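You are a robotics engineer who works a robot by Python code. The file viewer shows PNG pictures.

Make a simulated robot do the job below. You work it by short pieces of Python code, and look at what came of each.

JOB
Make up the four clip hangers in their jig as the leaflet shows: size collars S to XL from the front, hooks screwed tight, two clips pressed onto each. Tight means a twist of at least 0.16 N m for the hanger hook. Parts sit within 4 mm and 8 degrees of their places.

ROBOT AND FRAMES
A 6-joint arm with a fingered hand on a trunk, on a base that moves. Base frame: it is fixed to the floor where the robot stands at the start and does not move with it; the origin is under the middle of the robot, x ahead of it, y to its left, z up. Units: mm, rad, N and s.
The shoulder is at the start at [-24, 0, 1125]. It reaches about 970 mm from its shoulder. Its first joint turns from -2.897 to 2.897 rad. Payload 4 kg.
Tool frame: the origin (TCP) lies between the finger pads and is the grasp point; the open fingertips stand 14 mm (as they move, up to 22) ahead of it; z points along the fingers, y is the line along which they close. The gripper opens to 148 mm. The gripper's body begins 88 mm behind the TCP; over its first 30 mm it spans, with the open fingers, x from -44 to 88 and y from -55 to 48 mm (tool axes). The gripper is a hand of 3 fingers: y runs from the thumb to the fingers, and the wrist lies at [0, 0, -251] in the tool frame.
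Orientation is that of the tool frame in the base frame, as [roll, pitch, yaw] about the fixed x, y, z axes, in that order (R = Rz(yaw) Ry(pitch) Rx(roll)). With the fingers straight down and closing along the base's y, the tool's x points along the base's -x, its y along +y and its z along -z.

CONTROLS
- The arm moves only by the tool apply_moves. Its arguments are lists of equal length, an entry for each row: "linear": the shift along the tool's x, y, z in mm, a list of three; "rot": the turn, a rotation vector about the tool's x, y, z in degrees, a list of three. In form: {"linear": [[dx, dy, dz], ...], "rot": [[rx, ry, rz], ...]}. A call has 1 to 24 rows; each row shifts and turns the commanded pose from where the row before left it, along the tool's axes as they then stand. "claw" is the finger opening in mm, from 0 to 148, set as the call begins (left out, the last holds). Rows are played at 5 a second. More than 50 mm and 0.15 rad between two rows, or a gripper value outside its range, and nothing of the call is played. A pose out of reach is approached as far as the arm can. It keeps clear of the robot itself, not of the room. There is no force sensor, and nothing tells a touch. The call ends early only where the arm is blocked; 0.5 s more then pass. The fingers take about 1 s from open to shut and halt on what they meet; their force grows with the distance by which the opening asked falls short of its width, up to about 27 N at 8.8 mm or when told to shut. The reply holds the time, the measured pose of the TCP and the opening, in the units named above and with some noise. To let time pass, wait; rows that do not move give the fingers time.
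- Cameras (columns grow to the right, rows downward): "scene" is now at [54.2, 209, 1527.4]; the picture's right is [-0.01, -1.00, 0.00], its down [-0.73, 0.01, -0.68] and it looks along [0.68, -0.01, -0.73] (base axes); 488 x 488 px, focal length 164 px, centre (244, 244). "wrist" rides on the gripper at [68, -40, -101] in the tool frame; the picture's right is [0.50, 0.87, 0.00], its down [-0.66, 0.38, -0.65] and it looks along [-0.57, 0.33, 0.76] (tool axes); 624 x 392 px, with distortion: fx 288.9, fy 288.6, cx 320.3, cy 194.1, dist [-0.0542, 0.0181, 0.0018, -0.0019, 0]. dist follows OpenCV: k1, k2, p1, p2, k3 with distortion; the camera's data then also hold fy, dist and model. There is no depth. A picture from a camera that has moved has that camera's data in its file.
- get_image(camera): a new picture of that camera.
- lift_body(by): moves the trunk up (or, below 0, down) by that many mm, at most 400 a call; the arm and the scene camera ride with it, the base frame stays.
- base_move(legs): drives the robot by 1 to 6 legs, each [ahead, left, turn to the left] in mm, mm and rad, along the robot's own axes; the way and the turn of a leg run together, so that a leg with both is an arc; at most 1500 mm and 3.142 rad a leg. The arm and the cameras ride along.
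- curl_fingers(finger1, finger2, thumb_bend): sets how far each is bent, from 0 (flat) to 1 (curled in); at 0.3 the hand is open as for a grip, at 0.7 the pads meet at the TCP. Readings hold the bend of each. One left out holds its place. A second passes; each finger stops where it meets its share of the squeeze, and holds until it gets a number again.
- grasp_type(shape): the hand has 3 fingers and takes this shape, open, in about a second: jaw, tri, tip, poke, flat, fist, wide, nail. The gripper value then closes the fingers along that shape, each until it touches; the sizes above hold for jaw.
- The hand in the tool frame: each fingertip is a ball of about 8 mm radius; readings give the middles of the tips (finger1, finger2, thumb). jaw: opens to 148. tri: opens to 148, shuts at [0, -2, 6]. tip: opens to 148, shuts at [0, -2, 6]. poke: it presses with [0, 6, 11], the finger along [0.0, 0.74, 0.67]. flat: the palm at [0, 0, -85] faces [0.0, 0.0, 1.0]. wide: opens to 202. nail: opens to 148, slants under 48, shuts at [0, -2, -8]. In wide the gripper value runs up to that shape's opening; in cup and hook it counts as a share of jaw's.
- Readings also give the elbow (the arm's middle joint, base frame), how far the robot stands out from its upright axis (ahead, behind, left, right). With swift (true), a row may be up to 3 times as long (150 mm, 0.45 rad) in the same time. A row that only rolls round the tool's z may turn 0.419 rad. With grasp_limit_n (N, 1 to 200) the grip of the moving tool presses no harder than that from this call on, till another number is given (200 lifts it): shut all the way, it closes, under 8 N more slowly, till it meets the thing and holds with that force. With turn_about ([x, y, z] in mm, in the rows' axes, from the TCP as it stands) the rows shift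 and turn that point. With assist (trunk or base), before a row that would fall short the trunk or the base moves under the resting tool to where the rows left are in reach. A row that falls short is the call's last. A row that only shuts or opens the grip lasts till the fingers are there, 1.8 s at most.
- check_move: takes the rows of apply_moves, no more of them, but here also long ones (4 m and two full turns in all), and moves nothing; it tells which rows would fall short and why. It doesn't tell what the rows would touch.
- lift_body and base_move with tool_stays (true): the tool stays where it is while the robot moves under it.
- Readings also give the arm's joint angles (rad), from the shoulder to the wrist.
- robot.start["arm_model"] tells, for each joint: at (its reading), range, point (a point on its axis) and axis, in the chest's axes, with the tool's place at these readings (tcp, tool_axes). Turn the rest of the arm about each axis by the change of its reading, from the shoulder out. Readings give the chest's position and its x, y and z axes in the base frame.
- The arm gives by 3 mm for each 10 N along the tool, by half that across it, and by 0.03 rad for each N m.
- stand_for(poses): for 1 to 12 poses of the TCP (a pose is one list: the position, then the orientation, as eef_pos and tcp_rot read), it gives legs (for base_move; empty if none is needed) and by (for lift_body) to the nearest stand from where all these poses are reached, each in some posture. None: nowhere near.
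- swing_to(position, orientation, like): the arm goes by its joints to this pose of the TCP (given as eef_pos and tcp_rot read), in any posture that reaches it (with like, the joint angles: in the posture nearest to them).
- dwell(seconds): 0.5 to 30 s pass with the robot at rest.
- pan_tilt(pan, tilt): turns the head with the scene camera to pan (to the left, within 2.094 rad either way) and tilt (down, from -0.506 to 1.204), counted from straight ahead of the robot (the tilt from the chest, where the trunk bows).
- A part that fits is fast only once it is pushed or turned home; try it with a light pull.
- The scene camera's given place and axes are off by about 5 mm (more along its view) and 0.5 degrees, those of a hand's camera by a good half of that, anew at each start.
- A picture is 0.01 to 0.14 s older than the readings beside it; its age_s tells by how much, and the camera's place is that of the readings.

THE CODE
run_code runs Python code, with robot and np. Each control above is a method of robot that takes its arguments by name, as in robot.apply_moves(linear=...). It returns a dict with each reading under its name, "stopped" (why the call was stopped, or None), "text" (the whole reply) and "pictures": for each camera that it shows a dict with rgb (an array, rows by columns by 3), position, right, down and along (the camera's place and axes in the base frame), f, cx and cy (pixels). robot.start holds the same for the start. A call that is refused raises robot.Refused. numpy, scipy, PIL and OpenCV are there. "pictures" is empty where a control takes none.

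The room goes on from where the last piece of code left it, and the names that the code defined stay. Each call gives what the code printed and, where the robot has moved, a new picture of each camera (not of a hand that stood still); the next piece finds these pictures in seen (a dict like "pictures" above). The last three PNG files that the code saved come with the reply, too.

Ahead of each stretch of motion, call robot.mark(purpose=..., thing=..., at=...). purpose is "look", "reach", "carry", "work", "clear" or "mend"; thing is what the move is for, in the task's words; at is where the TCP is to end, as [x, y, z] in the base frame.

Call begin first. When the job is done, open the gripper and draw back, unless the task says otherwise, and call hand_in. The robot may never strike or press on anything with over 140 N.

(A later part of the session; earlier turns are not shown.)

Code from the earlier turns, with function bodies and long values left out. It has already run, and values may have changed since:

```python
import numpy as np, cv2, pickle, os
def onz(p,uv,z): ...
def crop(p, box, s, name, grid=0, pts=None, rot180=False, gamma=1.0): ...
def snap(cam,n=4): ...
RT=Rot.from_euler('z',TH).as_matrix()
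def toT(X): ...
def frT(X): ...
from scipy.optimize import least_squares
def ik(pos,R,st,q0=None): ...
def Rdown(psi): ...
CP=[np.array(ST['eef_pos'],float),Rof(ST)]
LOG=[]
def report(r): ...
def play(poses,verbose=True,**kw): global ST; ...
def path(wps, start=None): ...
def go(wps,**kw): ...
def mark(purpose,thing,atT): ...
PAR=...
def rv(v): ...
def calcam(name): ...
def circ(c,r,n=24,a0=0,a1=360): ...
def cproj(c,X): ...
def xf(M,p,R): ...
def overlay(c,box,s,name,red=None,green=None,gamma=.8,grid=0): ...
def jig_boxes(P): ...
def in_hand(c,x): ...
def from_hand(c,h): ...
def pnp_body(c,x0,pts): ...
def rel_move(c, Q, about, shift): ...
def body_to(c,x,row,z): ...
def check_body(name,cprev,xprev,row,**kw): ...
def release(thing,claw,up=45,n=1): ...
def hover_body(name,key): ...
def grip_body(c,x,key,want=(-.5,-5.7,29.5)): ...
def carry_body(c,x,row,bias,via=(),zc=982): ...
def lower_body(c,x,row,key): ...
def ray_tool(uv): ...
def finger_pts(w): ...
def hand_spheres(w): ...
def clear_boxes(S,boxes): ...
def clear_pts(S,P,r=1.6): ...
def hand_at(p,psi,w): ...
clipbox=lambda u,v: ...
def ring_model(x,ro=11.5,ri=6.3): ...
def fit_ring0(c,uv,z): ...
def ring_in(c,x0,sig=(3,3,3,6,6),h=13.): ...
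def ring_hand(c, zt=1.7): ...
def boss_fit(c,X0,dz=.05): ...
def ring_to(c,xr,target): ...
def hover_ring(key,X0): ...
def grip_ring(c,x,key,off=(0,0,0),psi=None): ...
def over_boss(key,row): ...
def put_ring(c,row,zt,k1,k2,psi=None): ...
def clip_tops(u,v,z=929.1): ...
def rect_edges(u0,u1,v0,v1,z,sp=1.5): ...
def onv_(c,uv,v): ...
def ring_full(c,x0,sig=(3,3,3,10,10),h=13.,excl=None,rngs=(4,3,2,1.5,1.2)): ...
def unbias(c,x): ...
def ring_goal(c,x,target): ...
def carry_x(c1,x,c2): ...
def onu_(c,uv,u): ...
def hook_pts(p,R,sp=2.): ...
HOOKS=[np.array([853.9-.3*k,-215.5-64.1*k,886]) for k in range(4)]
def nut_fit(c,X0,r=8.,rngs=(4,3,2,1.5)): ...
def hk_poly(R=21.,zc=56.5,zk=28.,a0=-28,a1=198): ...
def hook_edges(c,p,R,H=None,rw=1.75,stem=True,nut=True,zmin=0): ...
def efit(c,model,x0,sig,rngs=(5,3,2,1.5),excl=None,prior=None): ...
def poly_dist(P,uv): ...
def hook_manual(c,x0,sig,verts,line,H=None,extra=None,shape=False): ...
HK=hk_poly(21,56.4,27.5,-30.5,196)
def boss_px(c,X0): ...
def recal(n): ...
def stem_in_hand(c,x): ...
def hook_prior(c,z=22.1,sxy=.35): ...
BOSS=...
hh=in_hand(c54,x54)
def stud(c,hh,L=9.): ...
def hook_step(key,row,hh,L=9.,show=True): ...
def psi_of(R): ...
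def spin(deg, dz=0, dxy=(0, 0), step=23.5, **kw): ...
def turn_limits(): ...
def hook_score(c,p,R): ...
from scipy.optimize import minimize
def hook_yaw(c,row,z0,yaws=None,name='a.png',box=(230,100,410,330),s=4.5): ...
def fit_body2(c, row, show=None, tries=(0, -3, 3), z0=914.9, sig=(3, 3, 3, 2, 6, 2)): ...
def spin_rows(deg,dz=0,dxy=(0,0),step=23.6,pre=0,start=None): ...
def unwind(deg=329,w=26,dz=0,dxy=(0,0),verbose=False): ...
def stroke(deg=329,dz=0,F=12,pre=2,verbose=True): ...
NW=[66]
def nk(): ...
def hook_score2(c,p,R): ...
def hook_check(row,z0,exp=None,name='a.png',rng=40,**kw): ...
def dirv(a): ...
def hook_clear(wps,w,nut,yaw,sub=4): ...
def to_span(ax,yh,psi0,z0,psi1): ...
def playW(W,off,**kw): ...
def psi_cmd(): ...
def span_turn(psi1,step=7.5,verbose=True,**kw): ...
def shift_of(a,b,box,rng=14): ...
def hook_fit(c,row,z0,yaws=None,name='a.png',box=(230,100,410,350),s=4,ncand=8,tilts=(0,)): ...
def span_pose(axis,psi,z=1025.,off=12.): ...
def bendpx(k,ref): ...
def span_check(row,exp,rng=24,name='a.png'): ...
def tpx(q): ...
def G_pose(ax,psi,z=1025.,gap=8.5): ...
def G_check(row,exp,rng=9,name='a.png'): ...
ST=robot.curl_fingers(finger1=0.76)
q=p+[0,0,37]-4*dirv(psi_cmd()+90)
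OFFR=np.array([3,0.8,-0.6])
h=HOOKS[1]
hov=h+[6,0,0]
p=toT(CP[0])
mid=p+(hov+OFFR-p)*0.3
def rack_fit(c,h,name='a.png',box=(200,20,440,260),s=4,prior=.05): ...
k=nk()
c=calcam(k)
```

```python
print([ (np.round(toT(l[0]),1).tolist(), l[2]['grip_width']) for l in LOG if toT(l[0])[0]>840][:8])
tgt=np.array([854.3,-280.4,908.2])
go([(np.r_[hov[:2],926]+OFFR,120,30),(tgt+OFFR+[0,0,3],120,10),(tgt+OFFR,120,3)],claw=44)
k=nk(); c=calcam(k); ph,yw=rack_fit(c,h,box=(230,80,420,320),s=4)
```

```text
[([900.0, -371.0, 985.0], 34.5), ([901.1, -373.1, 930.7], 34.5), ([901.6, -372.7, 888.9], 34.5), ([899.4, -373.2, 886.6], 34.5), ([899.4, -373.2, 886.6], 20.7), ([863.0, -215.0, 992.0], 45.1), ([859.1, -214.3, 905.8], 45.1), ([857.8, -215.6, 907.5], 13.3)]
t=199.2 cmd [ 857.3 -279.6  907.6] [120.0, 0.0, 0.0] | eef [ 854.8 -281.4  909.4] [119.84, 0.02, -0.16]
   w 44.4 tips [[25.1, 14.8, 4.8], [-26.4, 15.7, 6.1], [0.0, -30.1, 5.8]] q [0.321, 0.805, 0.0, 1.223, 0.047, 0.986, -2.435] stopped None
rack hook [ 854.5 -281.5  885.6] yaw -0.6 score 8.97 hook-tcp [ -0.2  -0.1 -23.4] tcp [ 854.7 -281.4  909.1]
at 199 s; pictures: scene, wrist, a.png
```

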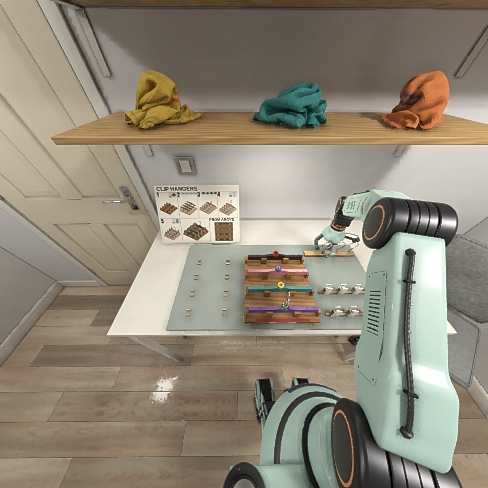

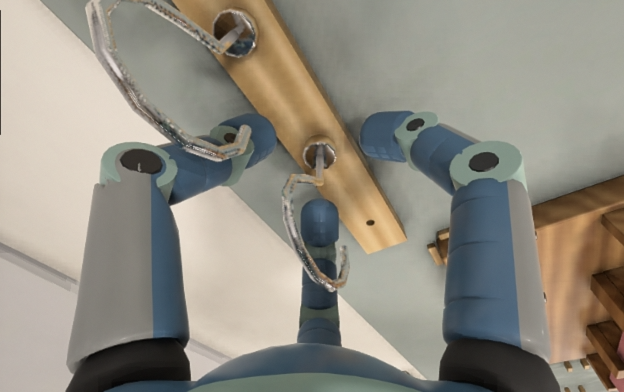

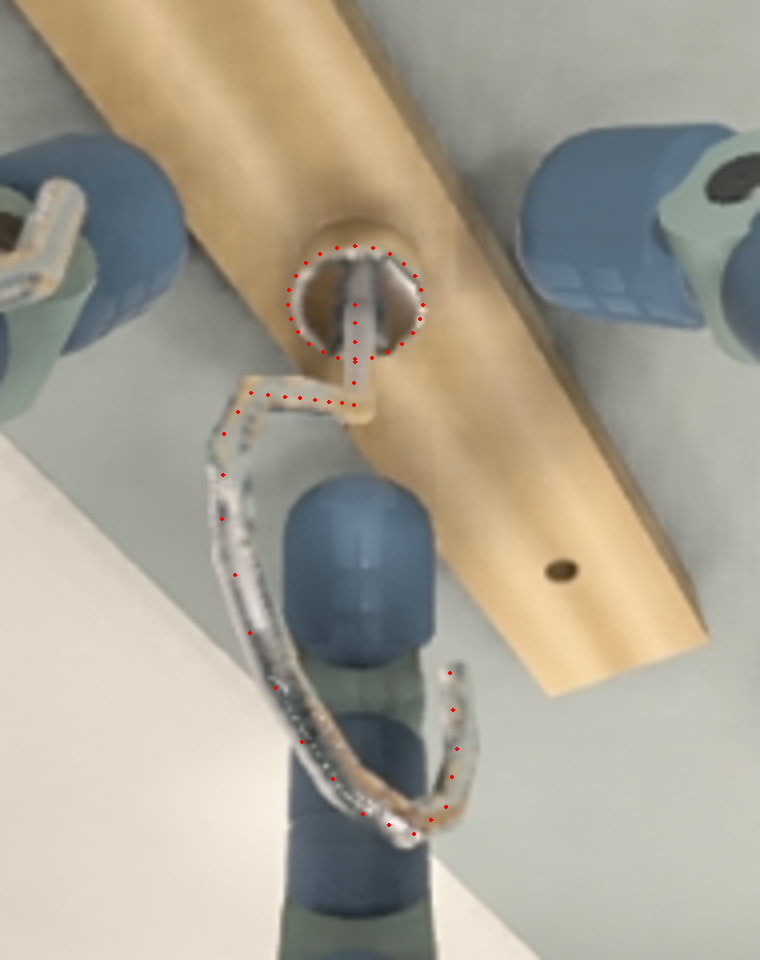

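```python
p=toT(CP[0])+[0.3,0,-0.8]
go([(p,120,3)],claw=14,verbose=False)
go([(p,120,3,3)],claw=0,grasp_limit_n=12)
mark('carry','second hook to the XL hanger',[BOSS[3][0],BOSS[3][1],991])
go([(p+[0,0,14],120,7),(p+[0,0,40],120,26)])
k=nk(); c=calcam(k)
def hand_fit(c,hh0,name='a.png',box=(230,100,420,330),s=4):
    # hook pose in the hand; the stem runs between the fingertips
    def pose(x):
        R=rv(x[3:6])@hh0[1]; piv=np.array([x[0],x[1],6.]); p=piv-R@[0,0,x[2]-6]; return p,R
    def f(x):
        p,R=pose(x); return -hook_score(c,c['tp']+c['tR']@p,c['tR']@R)+.5*((x[0]-.3)**2+(x[1]-.0)**2)+.3*(x[2]-22.3)**2+.02*(x[3]**2+x[4]**2)
    cand=sorted([(f(np.array([.3,0,22.3,a,b,g])),a,b,g) for a in(-3,-1.5,0,1.5,3) for b in(-3,-1.5,0,1.5,3) for g in range(-12,13,4)])[:5]; best=None
    for sc,a,b,g in cand:
        x0=np.array([.3,0,22.3,a,b,g]); r=minimize(f,x0,method='Nelder-Mead',options=dict(initial_simplex=np.vstack([x0,x0+np.diag([.4,.4,.5,1,1,2])]),xatol=.03,fatol=.003))
        if best is None or r.fun<best.fun: best=r
    p,R=pose(best.x); print('in hand',np.round(best.x,2).tolist(),'nut',np.round(p,2),'score',round(-best.fun,2))
    if name: overlay(c,box,s,name,cproj(c,hook_pts(c['tp']+c['tR']@p,c['tR']@R,sp=2)))
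    return p,R
R0h=Rdown(120).T@RT if False else (RT.T@Rdown(120)).T
print(np.round(R0h,2),np.round(hh[1],2))
HH0=(np.array([.3,0,22.3]),np.array([[-.866025,-.5,0],[-.5,.866025,0],[0,0,-1.]]))
hh2=hand_fit(c,HH0)
print('first hook for comparison'); _=hand_fit(calcam('W53'),HH0,None); _=hand_fit(calcam('W55'),HH0,None)
```

```text
t=202.2 cmd [ 857.6 -279.6  906.8] [120.0, 0.0, 0.0] | eef [ 854.7 -280.7  910.3] [119.84, 0.02, -0.16]
   w 4.8 tips [[12.3, 6.4, 4.6], [-8.6, 4.9, 6.4], [0.2, -4.7, 5.0]] q [0.321, 0.805, 0.0, 1.223, 0.047, 0.986, -2.435] stopped None
t=203.3 cmd [ 857.6 -279.6  946.8] [120.0, 0.0, 0.0] | eef [ 854.5 -282.5  948.4] [119.84, 0.08, -0.26]
   w 3.6 tips [[8.1, 3.5, 4.3], [-6.6, 4.4, 5.3], [0.7, -5.3, 4.0]] q [0.326, 0.75, 0.0, 1.208, 0.045, 1.054, -2.435] stopped None
[[-0.9 -0.5  0. ]
 [-0.5  0.9  0. ]
 [ 0.   0.  -1. ]] [[-0.8 -0.5 -0. ]
 [-0.5  0.8  0. ]
 [ 0.   0.  -1. ]]
in hand [0.37, -0.13, 22.58, 0.67, 2.35, 8.82] nut [ 1.1 -0.3 22.6] score 5.38
first hook for comparison
in hand [0.05, 0.16, 22.54, 0.0, -0.82, 2.3] nut [-0.2  0.2 22.5] score 9.78
in hand [0.33, 0.02, 22.42, 1.49, -0.98, 2.9] nut [ 0.1 -0.4 22.4] score 9.9
at 204 s; pictures: scene, wrist, a.png
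```

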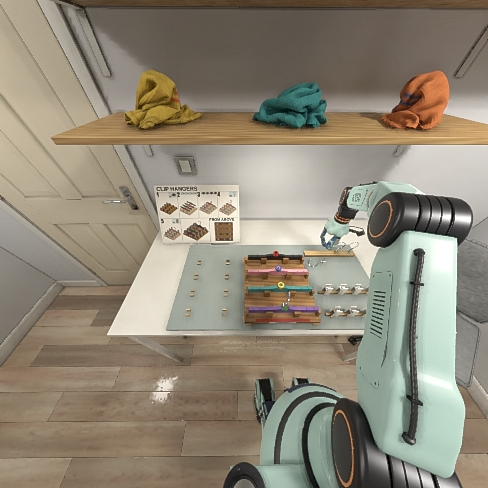

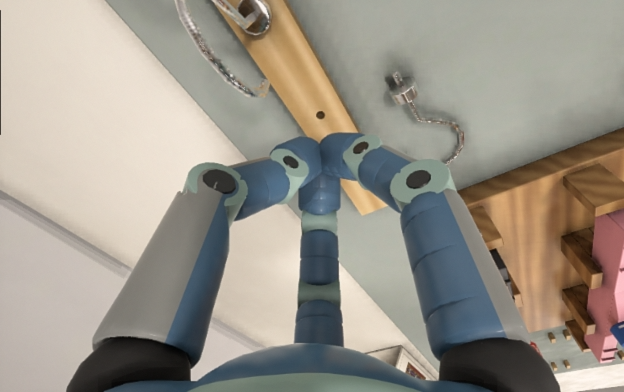

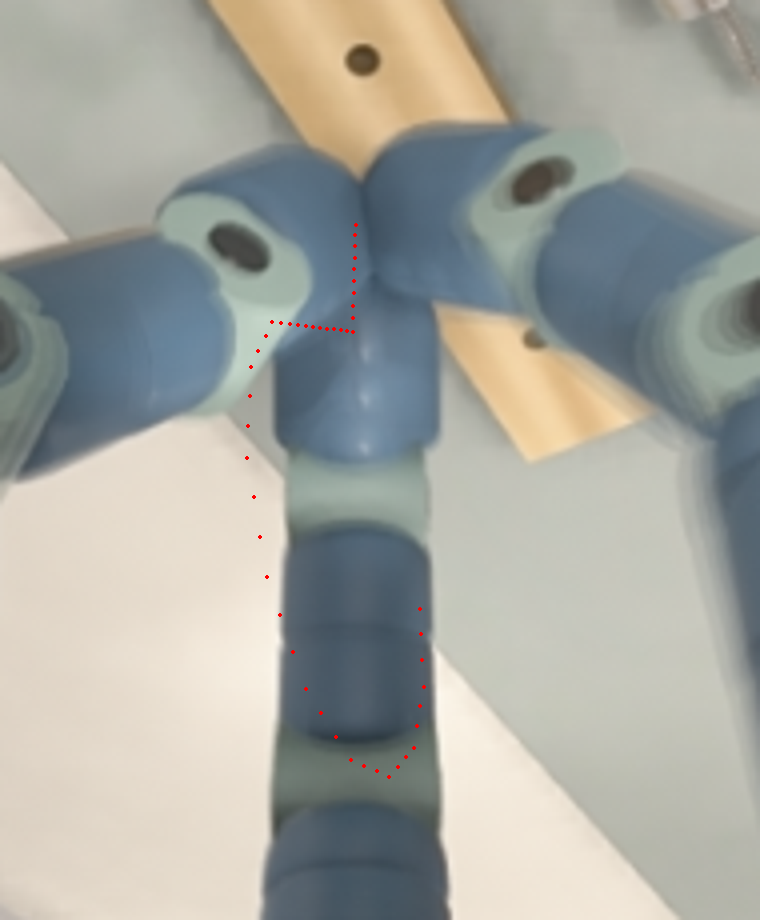

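```python
k=nk(); c=calcam(k); print(k,c['tp'])
crop(c,(360,50,500,190),7,'a.png',gamma=.9,grid=10)
s=snap('scene',4); crop(s,(280,225,380,300),12,'b.png',gamma=.9)
crop(c,(0,0,624,392),2,'c.png',gamma=.9)
```

```text
W93 [ 855.3 -281.   948.2]
at 205 s; pictures: a.png, b.png, c.png
```

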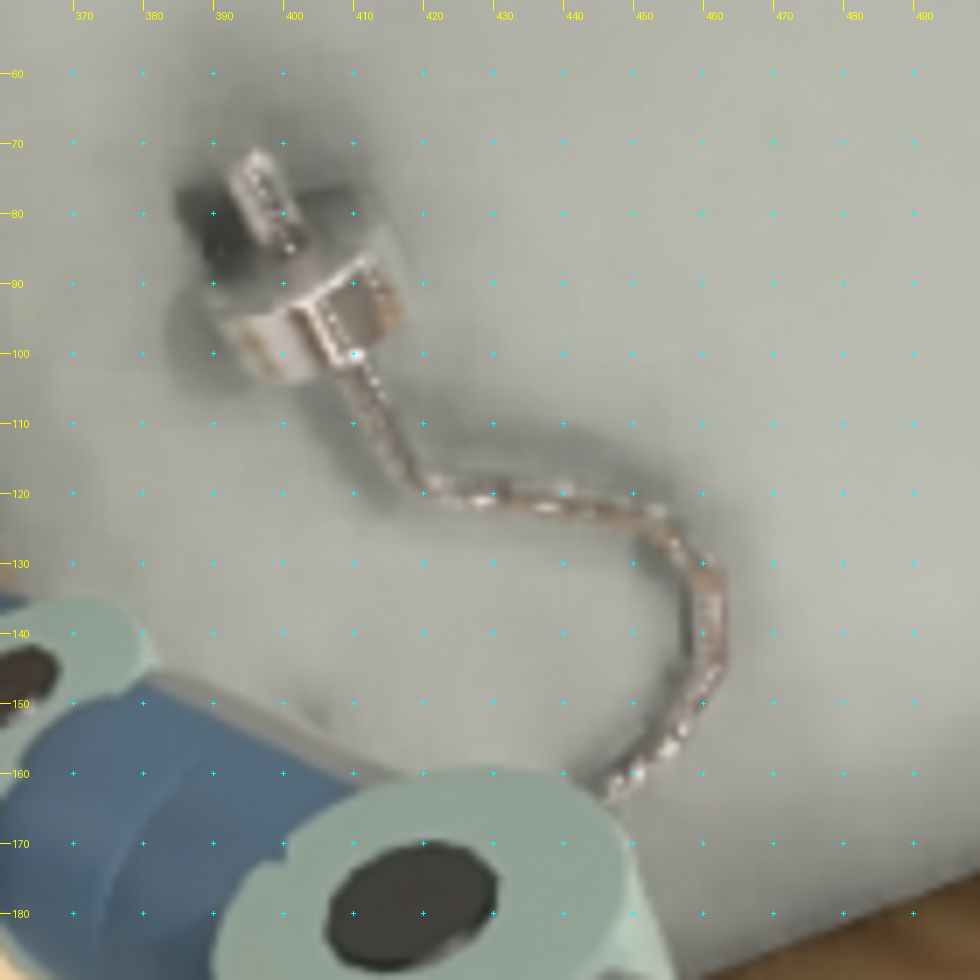

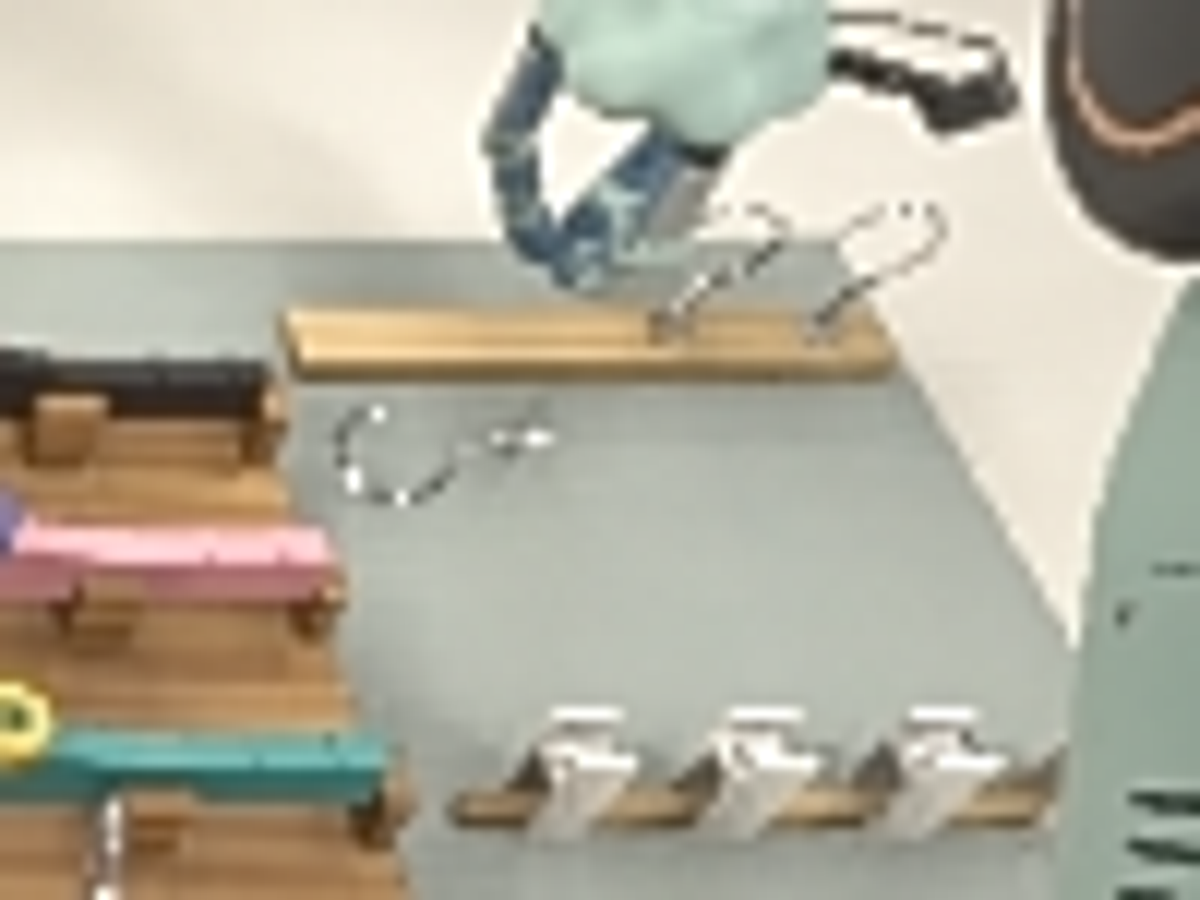

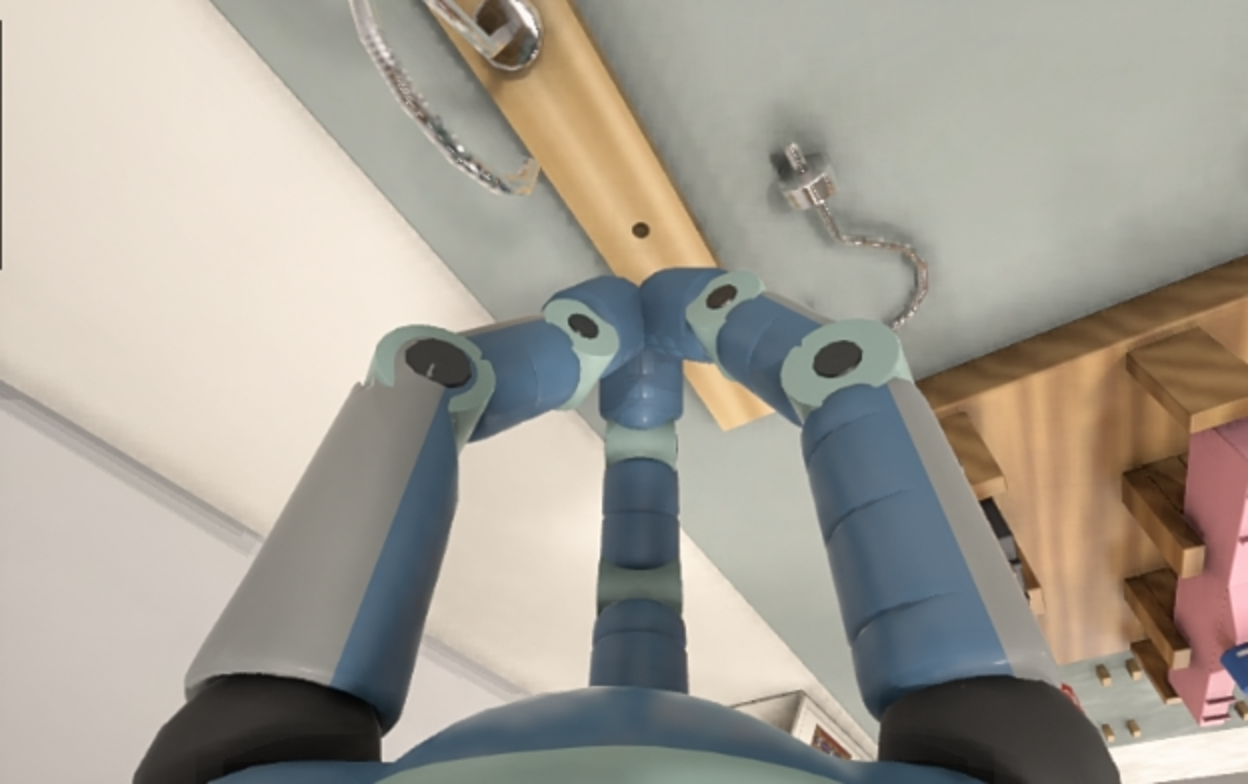

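```python
c=calcam('W93')
a=onz(c,(402,85),872.6+8); b=onz(c,(420,119),872.6+6); print(a,b,onz(c,(396,72),872.6+8.5))
# lying pose: hook z -> about +v, hook y (tip side) -> about +u
def lying(x):
    # x: nut u,v, heading, roll, pitch, dz
    R=rv([0,0,x[2]])@rv([x[4],0,0])@rv([0,x[3],0])@np.array([[0,1,0],[0,0,1],[1,0,0.]]); return np.r_[x[0],x[1],872.6+8+x[5]],R
best=None
for hd in np.arange(-20,21,4):
  for du in (-2,0,2):
    for dv in (-3,0,3):
      x=np.array([a[0]+du,a[1]+dv,hd,0,-4.7,0]); sc=hook_score(c,*lying(x))
      if best is None or sc>best[0]: best=(sc,x)
x0=best[1]
f=lambda x:-hook_score(c,*lying(x))+.05*x[3]**2+1*(x[4]+4.7)**2+1*x[5]**2
r=minimize(f,x0,method='Nelder-Mead',options=dict(initial_simplex=np.vstack([x0,x0+np.diag([1,1,2,2,.5,.5])]))); print(np.round(r.x,2),r.fun)
XL=r.x; p_,R_=lying(XL); print('ring centre',p_+R_@[0,0,56.4])
overlay(c,(360,50,500,190),7,'a.png',cproj(c,np.vstack([hook_pts(p_,R_,sp=2),xf(circ([0,0,0],8.,30),p_,R_)[:,:3],xf(circ([0,0,7.5],8.,30),p_,R_)[:,:3]])),cproj(c,np.array([p_+R_@[0,0,-L] for L in (6,8,10,12)])))
print(robot.start['arm_model']); print(PAR)
```

```text
[ 803.8 -270.2  880.6] [ 801.3 -242.1  878.6] [ 804.1 -279.4  881.1]
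[ 803.7 -272.9    0.3    1.    -4.7   -0. ] -5.991725126074272
ring centre [ 803.4 -216.7  876. ]
{'at': [-0.6641, 0.19687, 0.0, 1.62612, -0.08692, 1.2151, -0.88069], 'range': [[-2.86234, 2.86234], [-1.46608, 2.05949], [0.0, 0.0], [0.03491, 2.56563], [-2.86234, 2.86234], [-2.00713, 2.00713], [-3.00197, 3.00197]], 'point': [[30.0, 0.0, -167.5], [30.0, 0.0, 0.0], [47.3, 13.6, 110.1], [117.1, 68.1, 359.7], [208.9, 140.0, 368.9], [388.1, 280.3, 310.3], [397.3, 280.3, 240.9]], 'axis': [[0.0, 0.0, -1.0], [-0.6163, 0.7875, 0.0], [0.0, 0.0, 0.0], [-0.6163, 0.7875, 0.0], [0.7626, 0.5968, -0.2496], [-0.6311, 0.7711, -0.0841], [0.1322, 0.0001, -0.9912]], 'slides': [False, False, False, False, False, False, False], 'tcp': [421.2, 280.3, 61.8], 'tool_axes': [[-0.9912, -0.0001, -0.1322], [-0.0001, 1.0, 0.0001], [0.1322, 0.0001, -0.9912]]}
{'ju': np.float64(674.9202855547031), 'jv': np.float64(-20.373135572854274), 'ja': np.float64(-0.25462781019479663), 'pitch': np.float64(79.85059527573645), 'fv': np.float64(49.84131213624619), 'fl': np.float64(11.623728227734787), 'fo': np.float64(14.138974399365026), 'fi': np.float64(6.957585881193057), 'zb': np.float64(892.0687949079254), 'zs': np.float64(914.85820133342), 'zt': np.float64(930.531145583882), 'ev': np.float64(125.86735112571081), 'et': np.float64(8.97916565596968), 'ew': np.float64(11.522602641138091), 'ze': np.float64(924.5678748599559), 'bl': np.float64(124.45894844567157), 'bt': np.float64(5.607281805379434), 'z0': np.float64(872.6803695470635), 'h1': np.float64(23.916599340445586), 'h3': np.float64(46.67377703597042), 'pink_u': np.float64(566.4698902342354), 'purple_u': np.float64(646.194988771993), 'black_u': np.float64(726.0677073401151), 'teal_u': np.float64(806.2883182286282), 'pink_v': np.float64(269.3871840847771), 'purple_v':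 np.float64(269.09146985646333), 'black_v': np.float64(268.861553970736), 'teal_v': np.float64(268.42116251898585), 'pink_a': np.float64(-0.06048706291663154), 'purple_a': np.float64(-0.1501766796161123), 'black_a': np.float64(-0.21612584578493516), 'teal_a': np.float64(-0.2780259004167008)}
at 205 s; pictures: a.png
```

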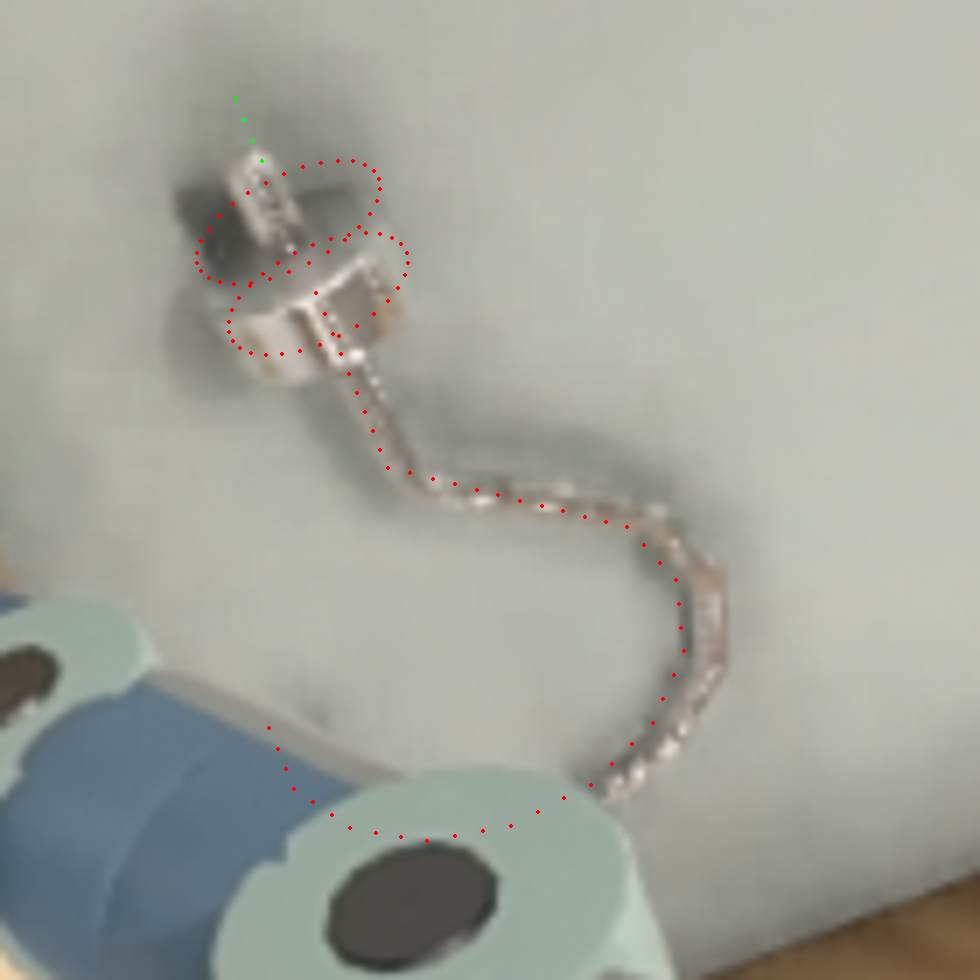

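```python
def lie_fit(c,verts,line,extra_pts=(),x0=None,sig=(5,5,10,15,3,1.)):
    x0=XL.copy() if x0 is None else x0
    def f(x):
        p,R=lying(x); P=cproj(c,HK@R.T+p)
        e=[(P[k]-uv)/.8 for k,uv in verts]+[[poly_dist(P,np.array(uv))/.5] for uv in line]+[(cproj(c,(p+R@np.array(q,float))[None])[0]-uv)/.8 for q,uv in extra_pts]
        low=(HK@R.T+p)[:,2].min()-1.7-872.6
        return np.r_[np.concatenate(e),(x-x0)/sig,low/.5]
    s=least_squares(f,x0); print(np.round(s.x,2),np.round(np.sqrt(np.diag(np.linalg.pinv(s.jac.T@s.jac))),2),'rms',np.sqrt(np.mean(s.fun**2)).round(2)); return s.x
XL=lie_fit(c,[(1,(419,119)),(2,(452.5,123.5))],[(412,107),(435,121),(457,127.5),(461,133),(461,143),(455,155.5),(448,162)],[((0,0,0),(401.5,86))])
p_,R_=lying(XL); print('ring centre',p_+R_@[0,0,56.4]); print(np.round(HK@R_.T+p_,1))
overlay(c,(360,50,500,190),7,'a.png',cproj(c,np.vstack([hook_pts(p_,R_,sp=2),xf(circ([0,0,0],8.,30),p_,R_)[:,:3],xf(circ([0,0,7.5],8.,30),p_,R_)[:,:3]])),cproj(c,np.array([p_+R_@[0,0,-L] for L in (6,8,10,12)])))
print([(np.round(a,1).tolist(),np.round(b,1).tolist(),k) for a,b,k in jig_boxes(PAR)][:8])
for uv in [(460,190),(560,152),(620,128),(470,203)]: print(uv,onz(c,uv,872.6),onz(c,uv,892))
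```

```text
[ 804.4 -270.2    4.5   -3.6   -5.     0.6] [0.3 0.4 0.4 2.2 0.6 0.8] rms 0.39
ring centre [ 799.9 -214.2  876.3]
[[ 803.8 -262.8  880.5]
 [ 802.2 -242.9  878.8]
 [ 782.8 -226.3  876.1]
 [ 779.3 -217.9  875.1]
 [ 779.7 -208.8  874.4]
 [ 784.  -200.7  874.1]
 [ 791.3 -195.2  874.1]
 [ 800.2 -193.3  874.6]
 [ 809.1 -195.4  875.4]
 [ 816.3 -201.   876.3]
 [ 820.3 -209.2  877.3]
 [ 820.5 -218.3  878. ]]
[([-133.9, -61.5, 892.1], [-126.7, -38.2, 930.5], 'p'), ([-112.8, -61.5, 892.1], [-105.6, -38.2, 930.5], 'p'), ([-126.7, -61.5, 892.1], [-112.8, -38.2, 914.9], 's'), ([-131.3, -134.8, 892.1], [-108.3, -125.9, 924.6], 'e'), ([-133.9, 38.2, 892.1], [-126.7, 61.5, 930.5], 'p'), ([-112.8, 38.2, 892.1], [-105.6, 61.5, 930.5], 'p'), ([-126.7, 38.2, 892.1], [-112.8, 61.5, 914.9], 's'), ([-131.3, 125.9, 892.1], [-108.3, 134.8, 924.6], 'e')]
(460, 190) [ 791.8 -160.5  872.6] [ 794.3 -180.8  892. ]
(560, 152) [ 716.4 -159.8  872.6] [ 727.  -180.1  892. ]
(620, 128) [ 677.6 -160.7  872.6] [ 692.4 -181.   892. ]
(470, 203) [ 787.6 -141.2  872.6] [ 790.5 -163.6  892. ]
at 205 s; pictures: a.png
```

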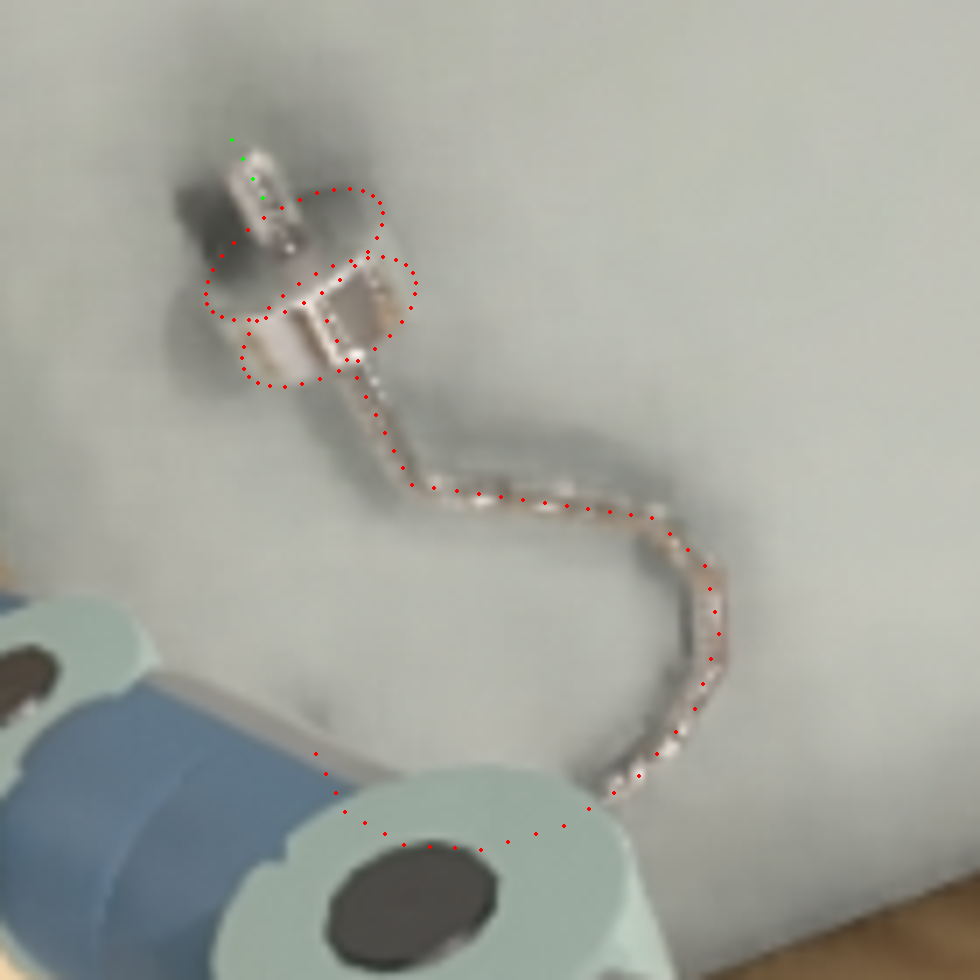

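```python
def RTm(R): return RT@R   # base rotation -> T frame
print(np.round(RT@Rdown(0),2))
p_,R_=lying(XL); vtx=p_+R_@[0,0,27.5]
bis=R_@np.array([0,np.cos(np.radians(22.5)),np.sin(np.radians(22.5))])   # convex side of the bend
psiV=np.degrees(np.arctan2(bis[1],bis[0])); print('vertex',vtx,'psi',psiV)
RV=rv([-4,0,0])@(RT@Rdown(psiV)); print('tool z',RV[:,2])
O=vtx+0.8*dirv(psiV); O[2]=872.6+8.9
TV=O-6*RV[:,2]; print('tcp',TV)
hV=(RV.T@(p_-TV),RV.T@R_); print('hook in hand',np.round(hV[0],1),np.round(hV[1],2))
def tool_for(h,nut,yaw):
    R=rv([0,0,yaw])@h[1].T; return np.array(nut,float)-R@h[0],R
def handS(p,R,w):
    H=hand_spheres(w); return np.c_[H[:,:3]@R.T+p,H[:,3]]
H=handS(TV,RV,25); Pk=hook_pts(p_,R_,1.); print('clear to wire',(np.linalg.norm(H[:,None,:3]-Pk[None],axis=2)-H[:,3:4]-1.7).min(), 'rack',clear_boxes(H,[([839,-440,872],[868,-183,886])]),'jig',clear_boxes(H,[([510,-161,872],[840,120,892]),([783,-156,872],[807,100,940])]))
for row,yaw in [(2,-72),(2,-95),(3,-72),(3,-95)]:
    p,R=tool_for(hV,[*BOSS[row][:2],969],yaw); q,e,pts=ik(frT(p),RT.T@R,ST,q0=[0.3,0.4,0,1.5,-1,1.2,0])
    print(row,yaw,np.round(p,1),'z axis',np.round(R[:,2],2),'cam',np.round(p+R@[68,-40,-101]),np.round(q,2),round(e,2),'elbow',np.round(toT(pts[3])),'wrist',np.round(toT(pts[5])))
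```

```text
[[-0.6  0.8  0. ]
 [ 0.8  0.6  0. ]
 [ 0.   0.  -1. ]]
vertex [ 802.2 -242.9  878.8] psi 27.23442414934243
tool z [ 0.  -0.1 -1. ]
tcp [ 802.9 -242.1  887.5]
hook in hand [-14.5 -23.5   8.3] [[ 0.1 -0.8  0.6]
 [-0.   0.6  0.8]
 [-1.  -0.1  0. ]]
clear to wire -2.7472690698253466 rack -0.7078627943971298 jig 31.309727224799026
2 -72 [718.9 -29.  996.5] z axis [-0.4  0.9  0. ] cam [ 684. -152.  999.] [ 0.4  0.8  0.   1.9  1.4  1.7 -2.3] 0.0 elbow [ 555. -206. 1315.] wrist [ 666. -274.  992.]
2 -95 [715.6 -30.  996.5] z axis [0. 1. 0.] cam [ 635. -130.  999.] [ 0.4  0.8  0.   2.3  1.8  1.6 -2.5] 0.0 elbow [ 542. -201. 1337.] wrist [ 572. -235.  992.]
3 -72 [799.2 -29.1 996.5] z axis [-0.4  0.9  0. ] cam [ 764. -152.  999.] [ 0.4  0.9  0.   1.6  1.5  1.7 -2.1] 0.0 elbow [ 576. -196. 1285.] wrist [ 747. -274.  992.]
3 -95 [795.9 -30.1 996.5] z axis [0. 1. 0.] cam [ 715. -130.  999.] [ 0.3  0.8  0.   2.   1.8  1.6 -2.4] 0.0 elbow [ 558. -185. 1323.] wrist [ 652. -235.  992.]
at 205 s; pictures: none, as the robot has not moved
```

```python
RV=rv([-4,0,0])@(RT.T@Rdown(psiV)); print('tool z',RV[:,2])
TV=O-6*RV[:,2]; print('tcp',TV)
hV=(RV.T@(p_-TV),RV.T@R_); print('hook in hand',np.round(hV[0],1),np.round(hV[1],2).tolist())
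H=handS(TV,RV,25); print('clear to wire',(np.linalg.norm(H[:,None,:3]-Pk[None],axis=2)-H[:,3:4]-1.7).min(), 'rack',clear_boxes(H,[([839,-440,872],[868,-183,886])]),'jig',clear_boxes(H,[([510,-161,872],[840,120,892]),([783,-156,872],[807,100,940])]))
for row,yaw in [(2,-72),(2,-95),(3,-72),(3,-95)]:
    p,R=tool_for(hV,[*BOSS[row][:2],969],yaw); q,e,pts=ik(frT(p),RT@R,ST,q0=[0.3,0.4,0,1.5,1.4,1.5,-2])
    print(row,yaw,np.round(p,1),'z axis',np.round(R[:,2],2).tolist(),'cam',np.round(p+R@[68,-40,-101]),np.round(q,2).tolist(),round(e,2),'elbow',np.round(toT(pts[3])),'wrist',np.round(toT(pts[5])))
q,e,pts=ik(frT(TV),RT@RV,ST); print(np.round(q,2).tolist(),e)
```

```text
tool z [ 0.  -0.1 -1. ]
tcp [ 802.9 -242.1  887.5]
hook in hand [-25.2 -11.3   8.3] [[0.04, -0.38, 0.92], [-0.06, 0.92, 0.39], [-1.0, -0.07, 0.02]]
clear to wire 6.406685019710191 rack 3.669666230448591 jig 24.19754516782129
2 -72 [718.9 -29.  996.5] z axis [-0.37, 0.93, 0.02] cam [ 698. -147. 1042.] [0.3, 1.0, 0.0, 1.39, 1.01, 1.99, -1.48] 0.0 elbow [ 594. -184. 1251.] wrist [ 813. -262.  992.]
2 -95 [715.6 -30.  996.5] z axis [0.02, 1.0, 0.02] cam [ 650. -131. 1042.] [0.4, 0.87, 0.0, 1.77, 1.24, 1.77, -1.63] 0.0 elbow [ 566. -204. 1299.] wrist [ 711. -281.  992.]
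3 -72 [799.2 -29.1 996.5] z axis [-0.37, 0.93, 0.02] cam [ 779. -147. 1042.] [0.27, 1.19, 0.0, 0.94, 1.16, 2.09, -1.2] 0.0 elbow [ 613. -179. 1182.] wrist [ 893. -262.  992.]
3 -95 [795.9 -30.1 996.5] z axis [0.02, 1.0, 0.02] cam [ 731. -131. 1042.] [0.34, 0.98, 0.0, 1.46, 1.33, 1.8, -1.42] 0.0 elbow [ 587. -196. 1260.] wrist [ 791. -281.  992.]
[0.25, 0.68, 0.0, 1.55, -0.05, 0.76, -0.69] 2.5504169088197e-13
at 205 s; pictures: none, as the robot has not moved
```

```python
def world_clear(rows,w,hooks=(),boxes=(),start=None):
    Pk=np.vstack([hook_pts(np.array(p,float),R,2.) for p,R in hooks]) if hooks else None; m=[99,99]
    for p,R in rows:
        H=handS(toT(p),RT.T@R,w)
        if Pk is not None: m[0]=min(m[0],(np.linalg.norm(H[:,None,:3]-Pk[None],axis=2)-H[:,3:4]-1.7).min())
        if boxes: m[1]=min(m[1],clear_boxes(H,boxes))
    return np.round(m,1)
RACKH=[(HOOKS[2],np.eye(3)),(HOOKS[3],np.eye(3))]
hovV=TV-RV[:,2]*32
rows=path([(hovV+OFFR,RT@RV,45)])
print(len(rows),world_clear(rows,26,RACKH,[([839,-440,872],[868,-183,886])]))
mark('mend','fallen hook: pinch it at its bend',TV)
play(rows,claw=26,grasp_limit_n=8)
k=nk(); c=calcam(k); print(k,c['tp'])
p_,R_=lying(XL)
overlay(c,(200,30,440,270),4,'a.png',cproj(c,np.vstack([hook_pts(p_,R_,sp=3),xf(circ([0,0,0],8.,20),p_,R_)[:,:3]])),grid=10)
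```

```text
12 [ 6.5 22.4]
t=207.6 cmd [ 805.9 -239.1  918.8] [27.18, 0.0, -4.0] | eef [ 804.4 -239.9  921. ] [27.14, 0.14, -3.98]
   w 26.0 tips [[18.3, 10.9, 6.4], [-18.1, 10.1, 6.3], [-0.3, -20.9, 5.7]] q [0.253, 0.625, 0.0, 1.546, -0.044, 0.822, -0.695] stopped None
W94 [ 804.7 -239.4  920.5]
at 208 s; pictures: scene, wrist, a.png
```

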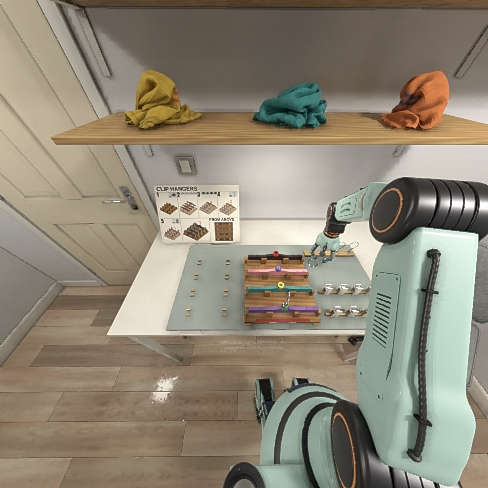

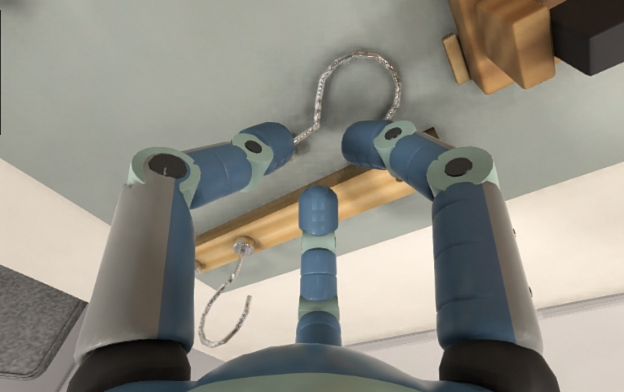

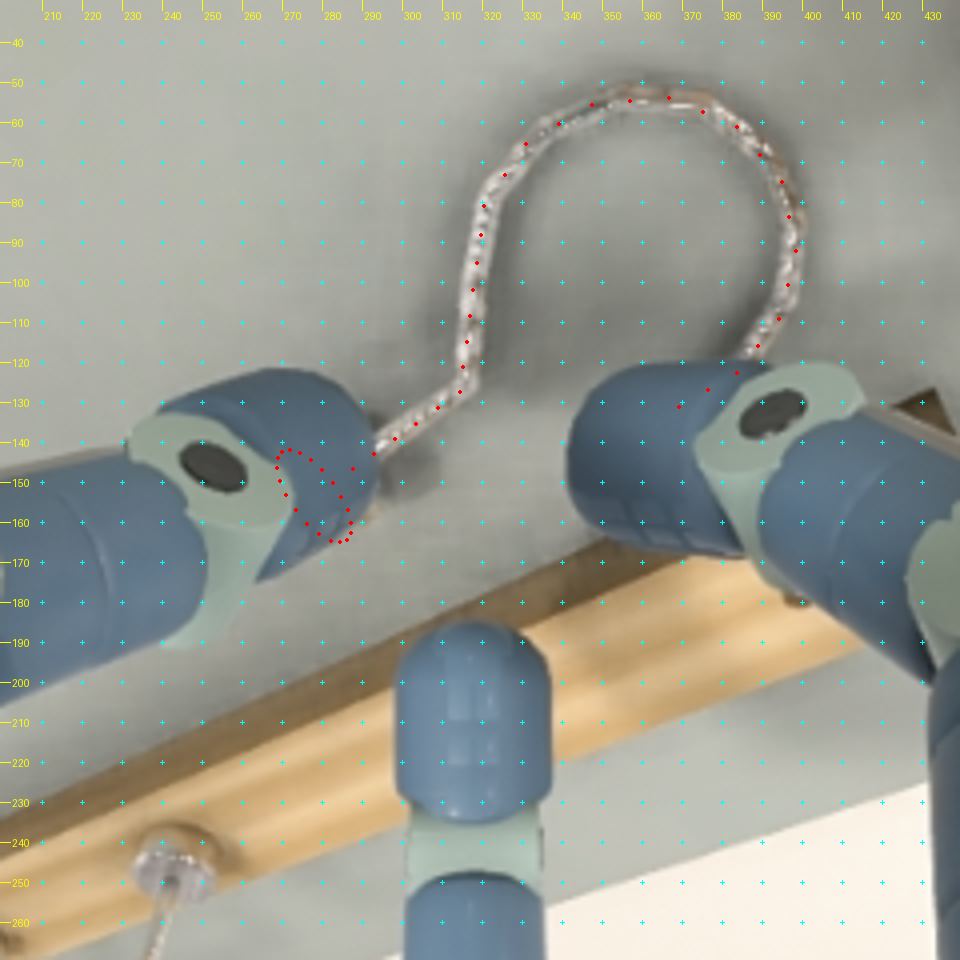

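```python
f=lambda x:-hook_score(c,*lying(x))+.05*(x[3]-XL[3])**2+1*(x[4]-XL[4])**2+2*(x[5]-XL[5])**2
r=minimize(f,XL,method='Nelder-Mead',options=dict(initial_simplex=np.vstack([XL,XL+np.diag([.5,.5,1,1,.3,.3])]))); print(np.round(r.x,2),r.fun)
p_,R_=lying(r.x); vtx=p_+R_@[0,0,27.5]; O=vtx+0.8*dirv(psiV); O[2]=872.6+8.9; TV=O-6*RV[:,2]; print(vtx,TV)
off=np.array([1.6,0.4,-1.6])
go([(TV+off-RV[:,2]*6,RT@RV,13),(TV+off,RT@RV,3)],claw=26)
k=nk(); c=calcam(k); print(k,c['tp'])
r=minimize(f,r.x,method='Nelder-Mead',options=dict(initial_simplex=np.vstack([r.x,r.x+np.diag([.8,.8,1,1,.3,.3])]))); print(np.round(r.x,2),r.fun)
p_,R_=lying(r.x); print('vertex in tool',c['tR'].T@(p_+R_@[0,0,27.5]-c['tp']))
overlay(c,(200,30,440,270),4,'a.png',cproj(c,np.vstack([hook_pts(p_,R_,sp=3),xf(circ([0,0,0],8.,20),p_,R_)[:,:3]])))
```

```text
[ 803.8 -270.2    3.8   -3.5   -5.     0.5] -8.129843240757635
[ 802.  -242.9  878.8] [ 802.7 -242.1  887.5]
t=208.8 cmd [ 804.3 -241.7  885.9] [27.18, -0.0, -4.0] | eef [ 802.1 -241.9  889.3] [26.69, 0.16, -3.83]
   w 25.8 tips [[17.5, 9.6, 5.7], [-18.1, 10.1, 6.3], [-0.3, -20.9, 5.7]] q [0.257, 0.675, 0.0, 1.559, -0.045, 0.759, -0.689] stopped None
W95 [ 800.9 -242.4  888.7]
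[ 803.5 -270.4    4.8   -2.9   -5.     0.6] -7.10287619478935
vertex in tool [-0.2  0.2  9.9]
at 209 s; pictures: scene, wrist, a.png
```

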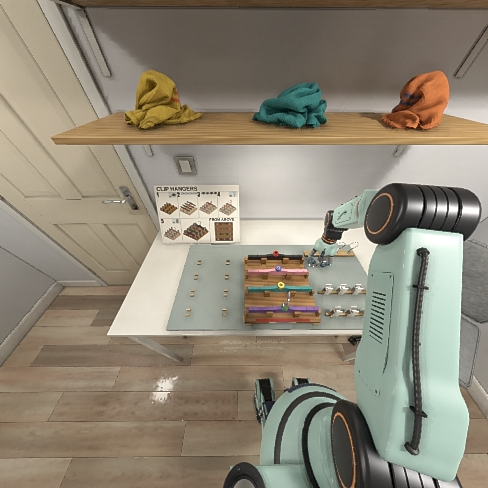

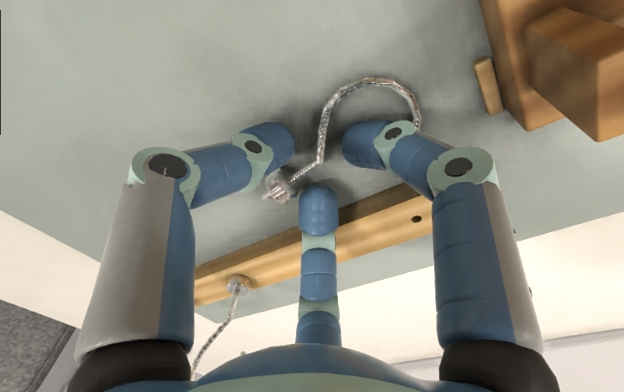

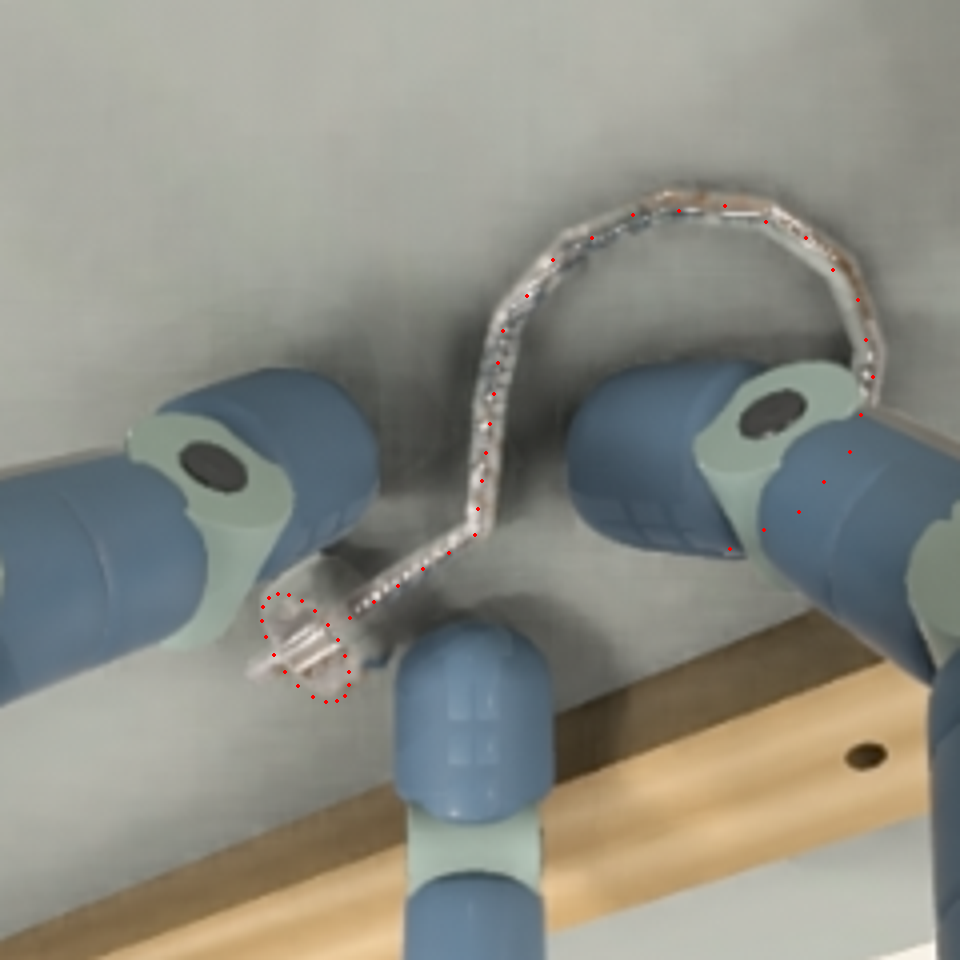

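```python
p=toT(CP[0])+[0.6,0.3,0]
go([(p,CP[1],3,2)],claw=13,verbose=True)
go([(p,CP[1],3,5)],claw=0,grasp_limit_n=9)
k=nk(); c=calcam(k); print(k,c['tp'])
r=minimize(f,r.x,method='Nelder-Mead',options=dict(initial_simplex=np.vstack([r.x,r.x+np.diag([.8,.8,1,1,.3,.3])]))); print(np.round(r.x,2),r.fun)
p_,R_=lying(r.x); print('vertex in tool',c['tR'].T@(p_+R_@[0,0,27.5]-c['tp']))
overlay(c,(200,30,440,270),4,'a.png',cproj(c,np.vstack([hook_pts(p_,R_,sp=3),xf(circ([0,0,0],8.,20),p_,R_)[:,:3]])))
```

```text
t=209.9 cmd [ 804.9 -241.4  885.9] [27.18, -0.0, -4.0] | eef [ 801.9 -241.9  888.9] [26.69, 0.16, -3.83]
   w 13.7 tips [[9.8, 6.1, 3.6], [-9.0, 5.0, 3.5], [-0.1, -11.7, 4.5]] q [0.257, 0.677, 0.0, 1.559, -0.045, 0.759, -0.689] stopped None
t=211.7 cmd [ 804.9 -241.4  885.9] [27.18, -0.0, -4.0] | eef [ 802.5 -242.2  890. ] [26.69, 0.19, -3.88]
   w 3.2 tips [[4.9, 2.9, 3.2], [-4.2, 3.1, 4.0], [0.4, -6.6, 4.8]] q [0.257, 0.677, 0.0, 1.555, -0.045, 0.763, -0.688] stopped None
W96 [ 802.3 -242.5  889.2]
[ 803.3 -271.6    5.8   -2.2   -5.2    0.5] -8.311837417408094
vertex in tool [-0.3 -2.1 10.7]
at 212 s; pictures: scene, wrist, a.png
```

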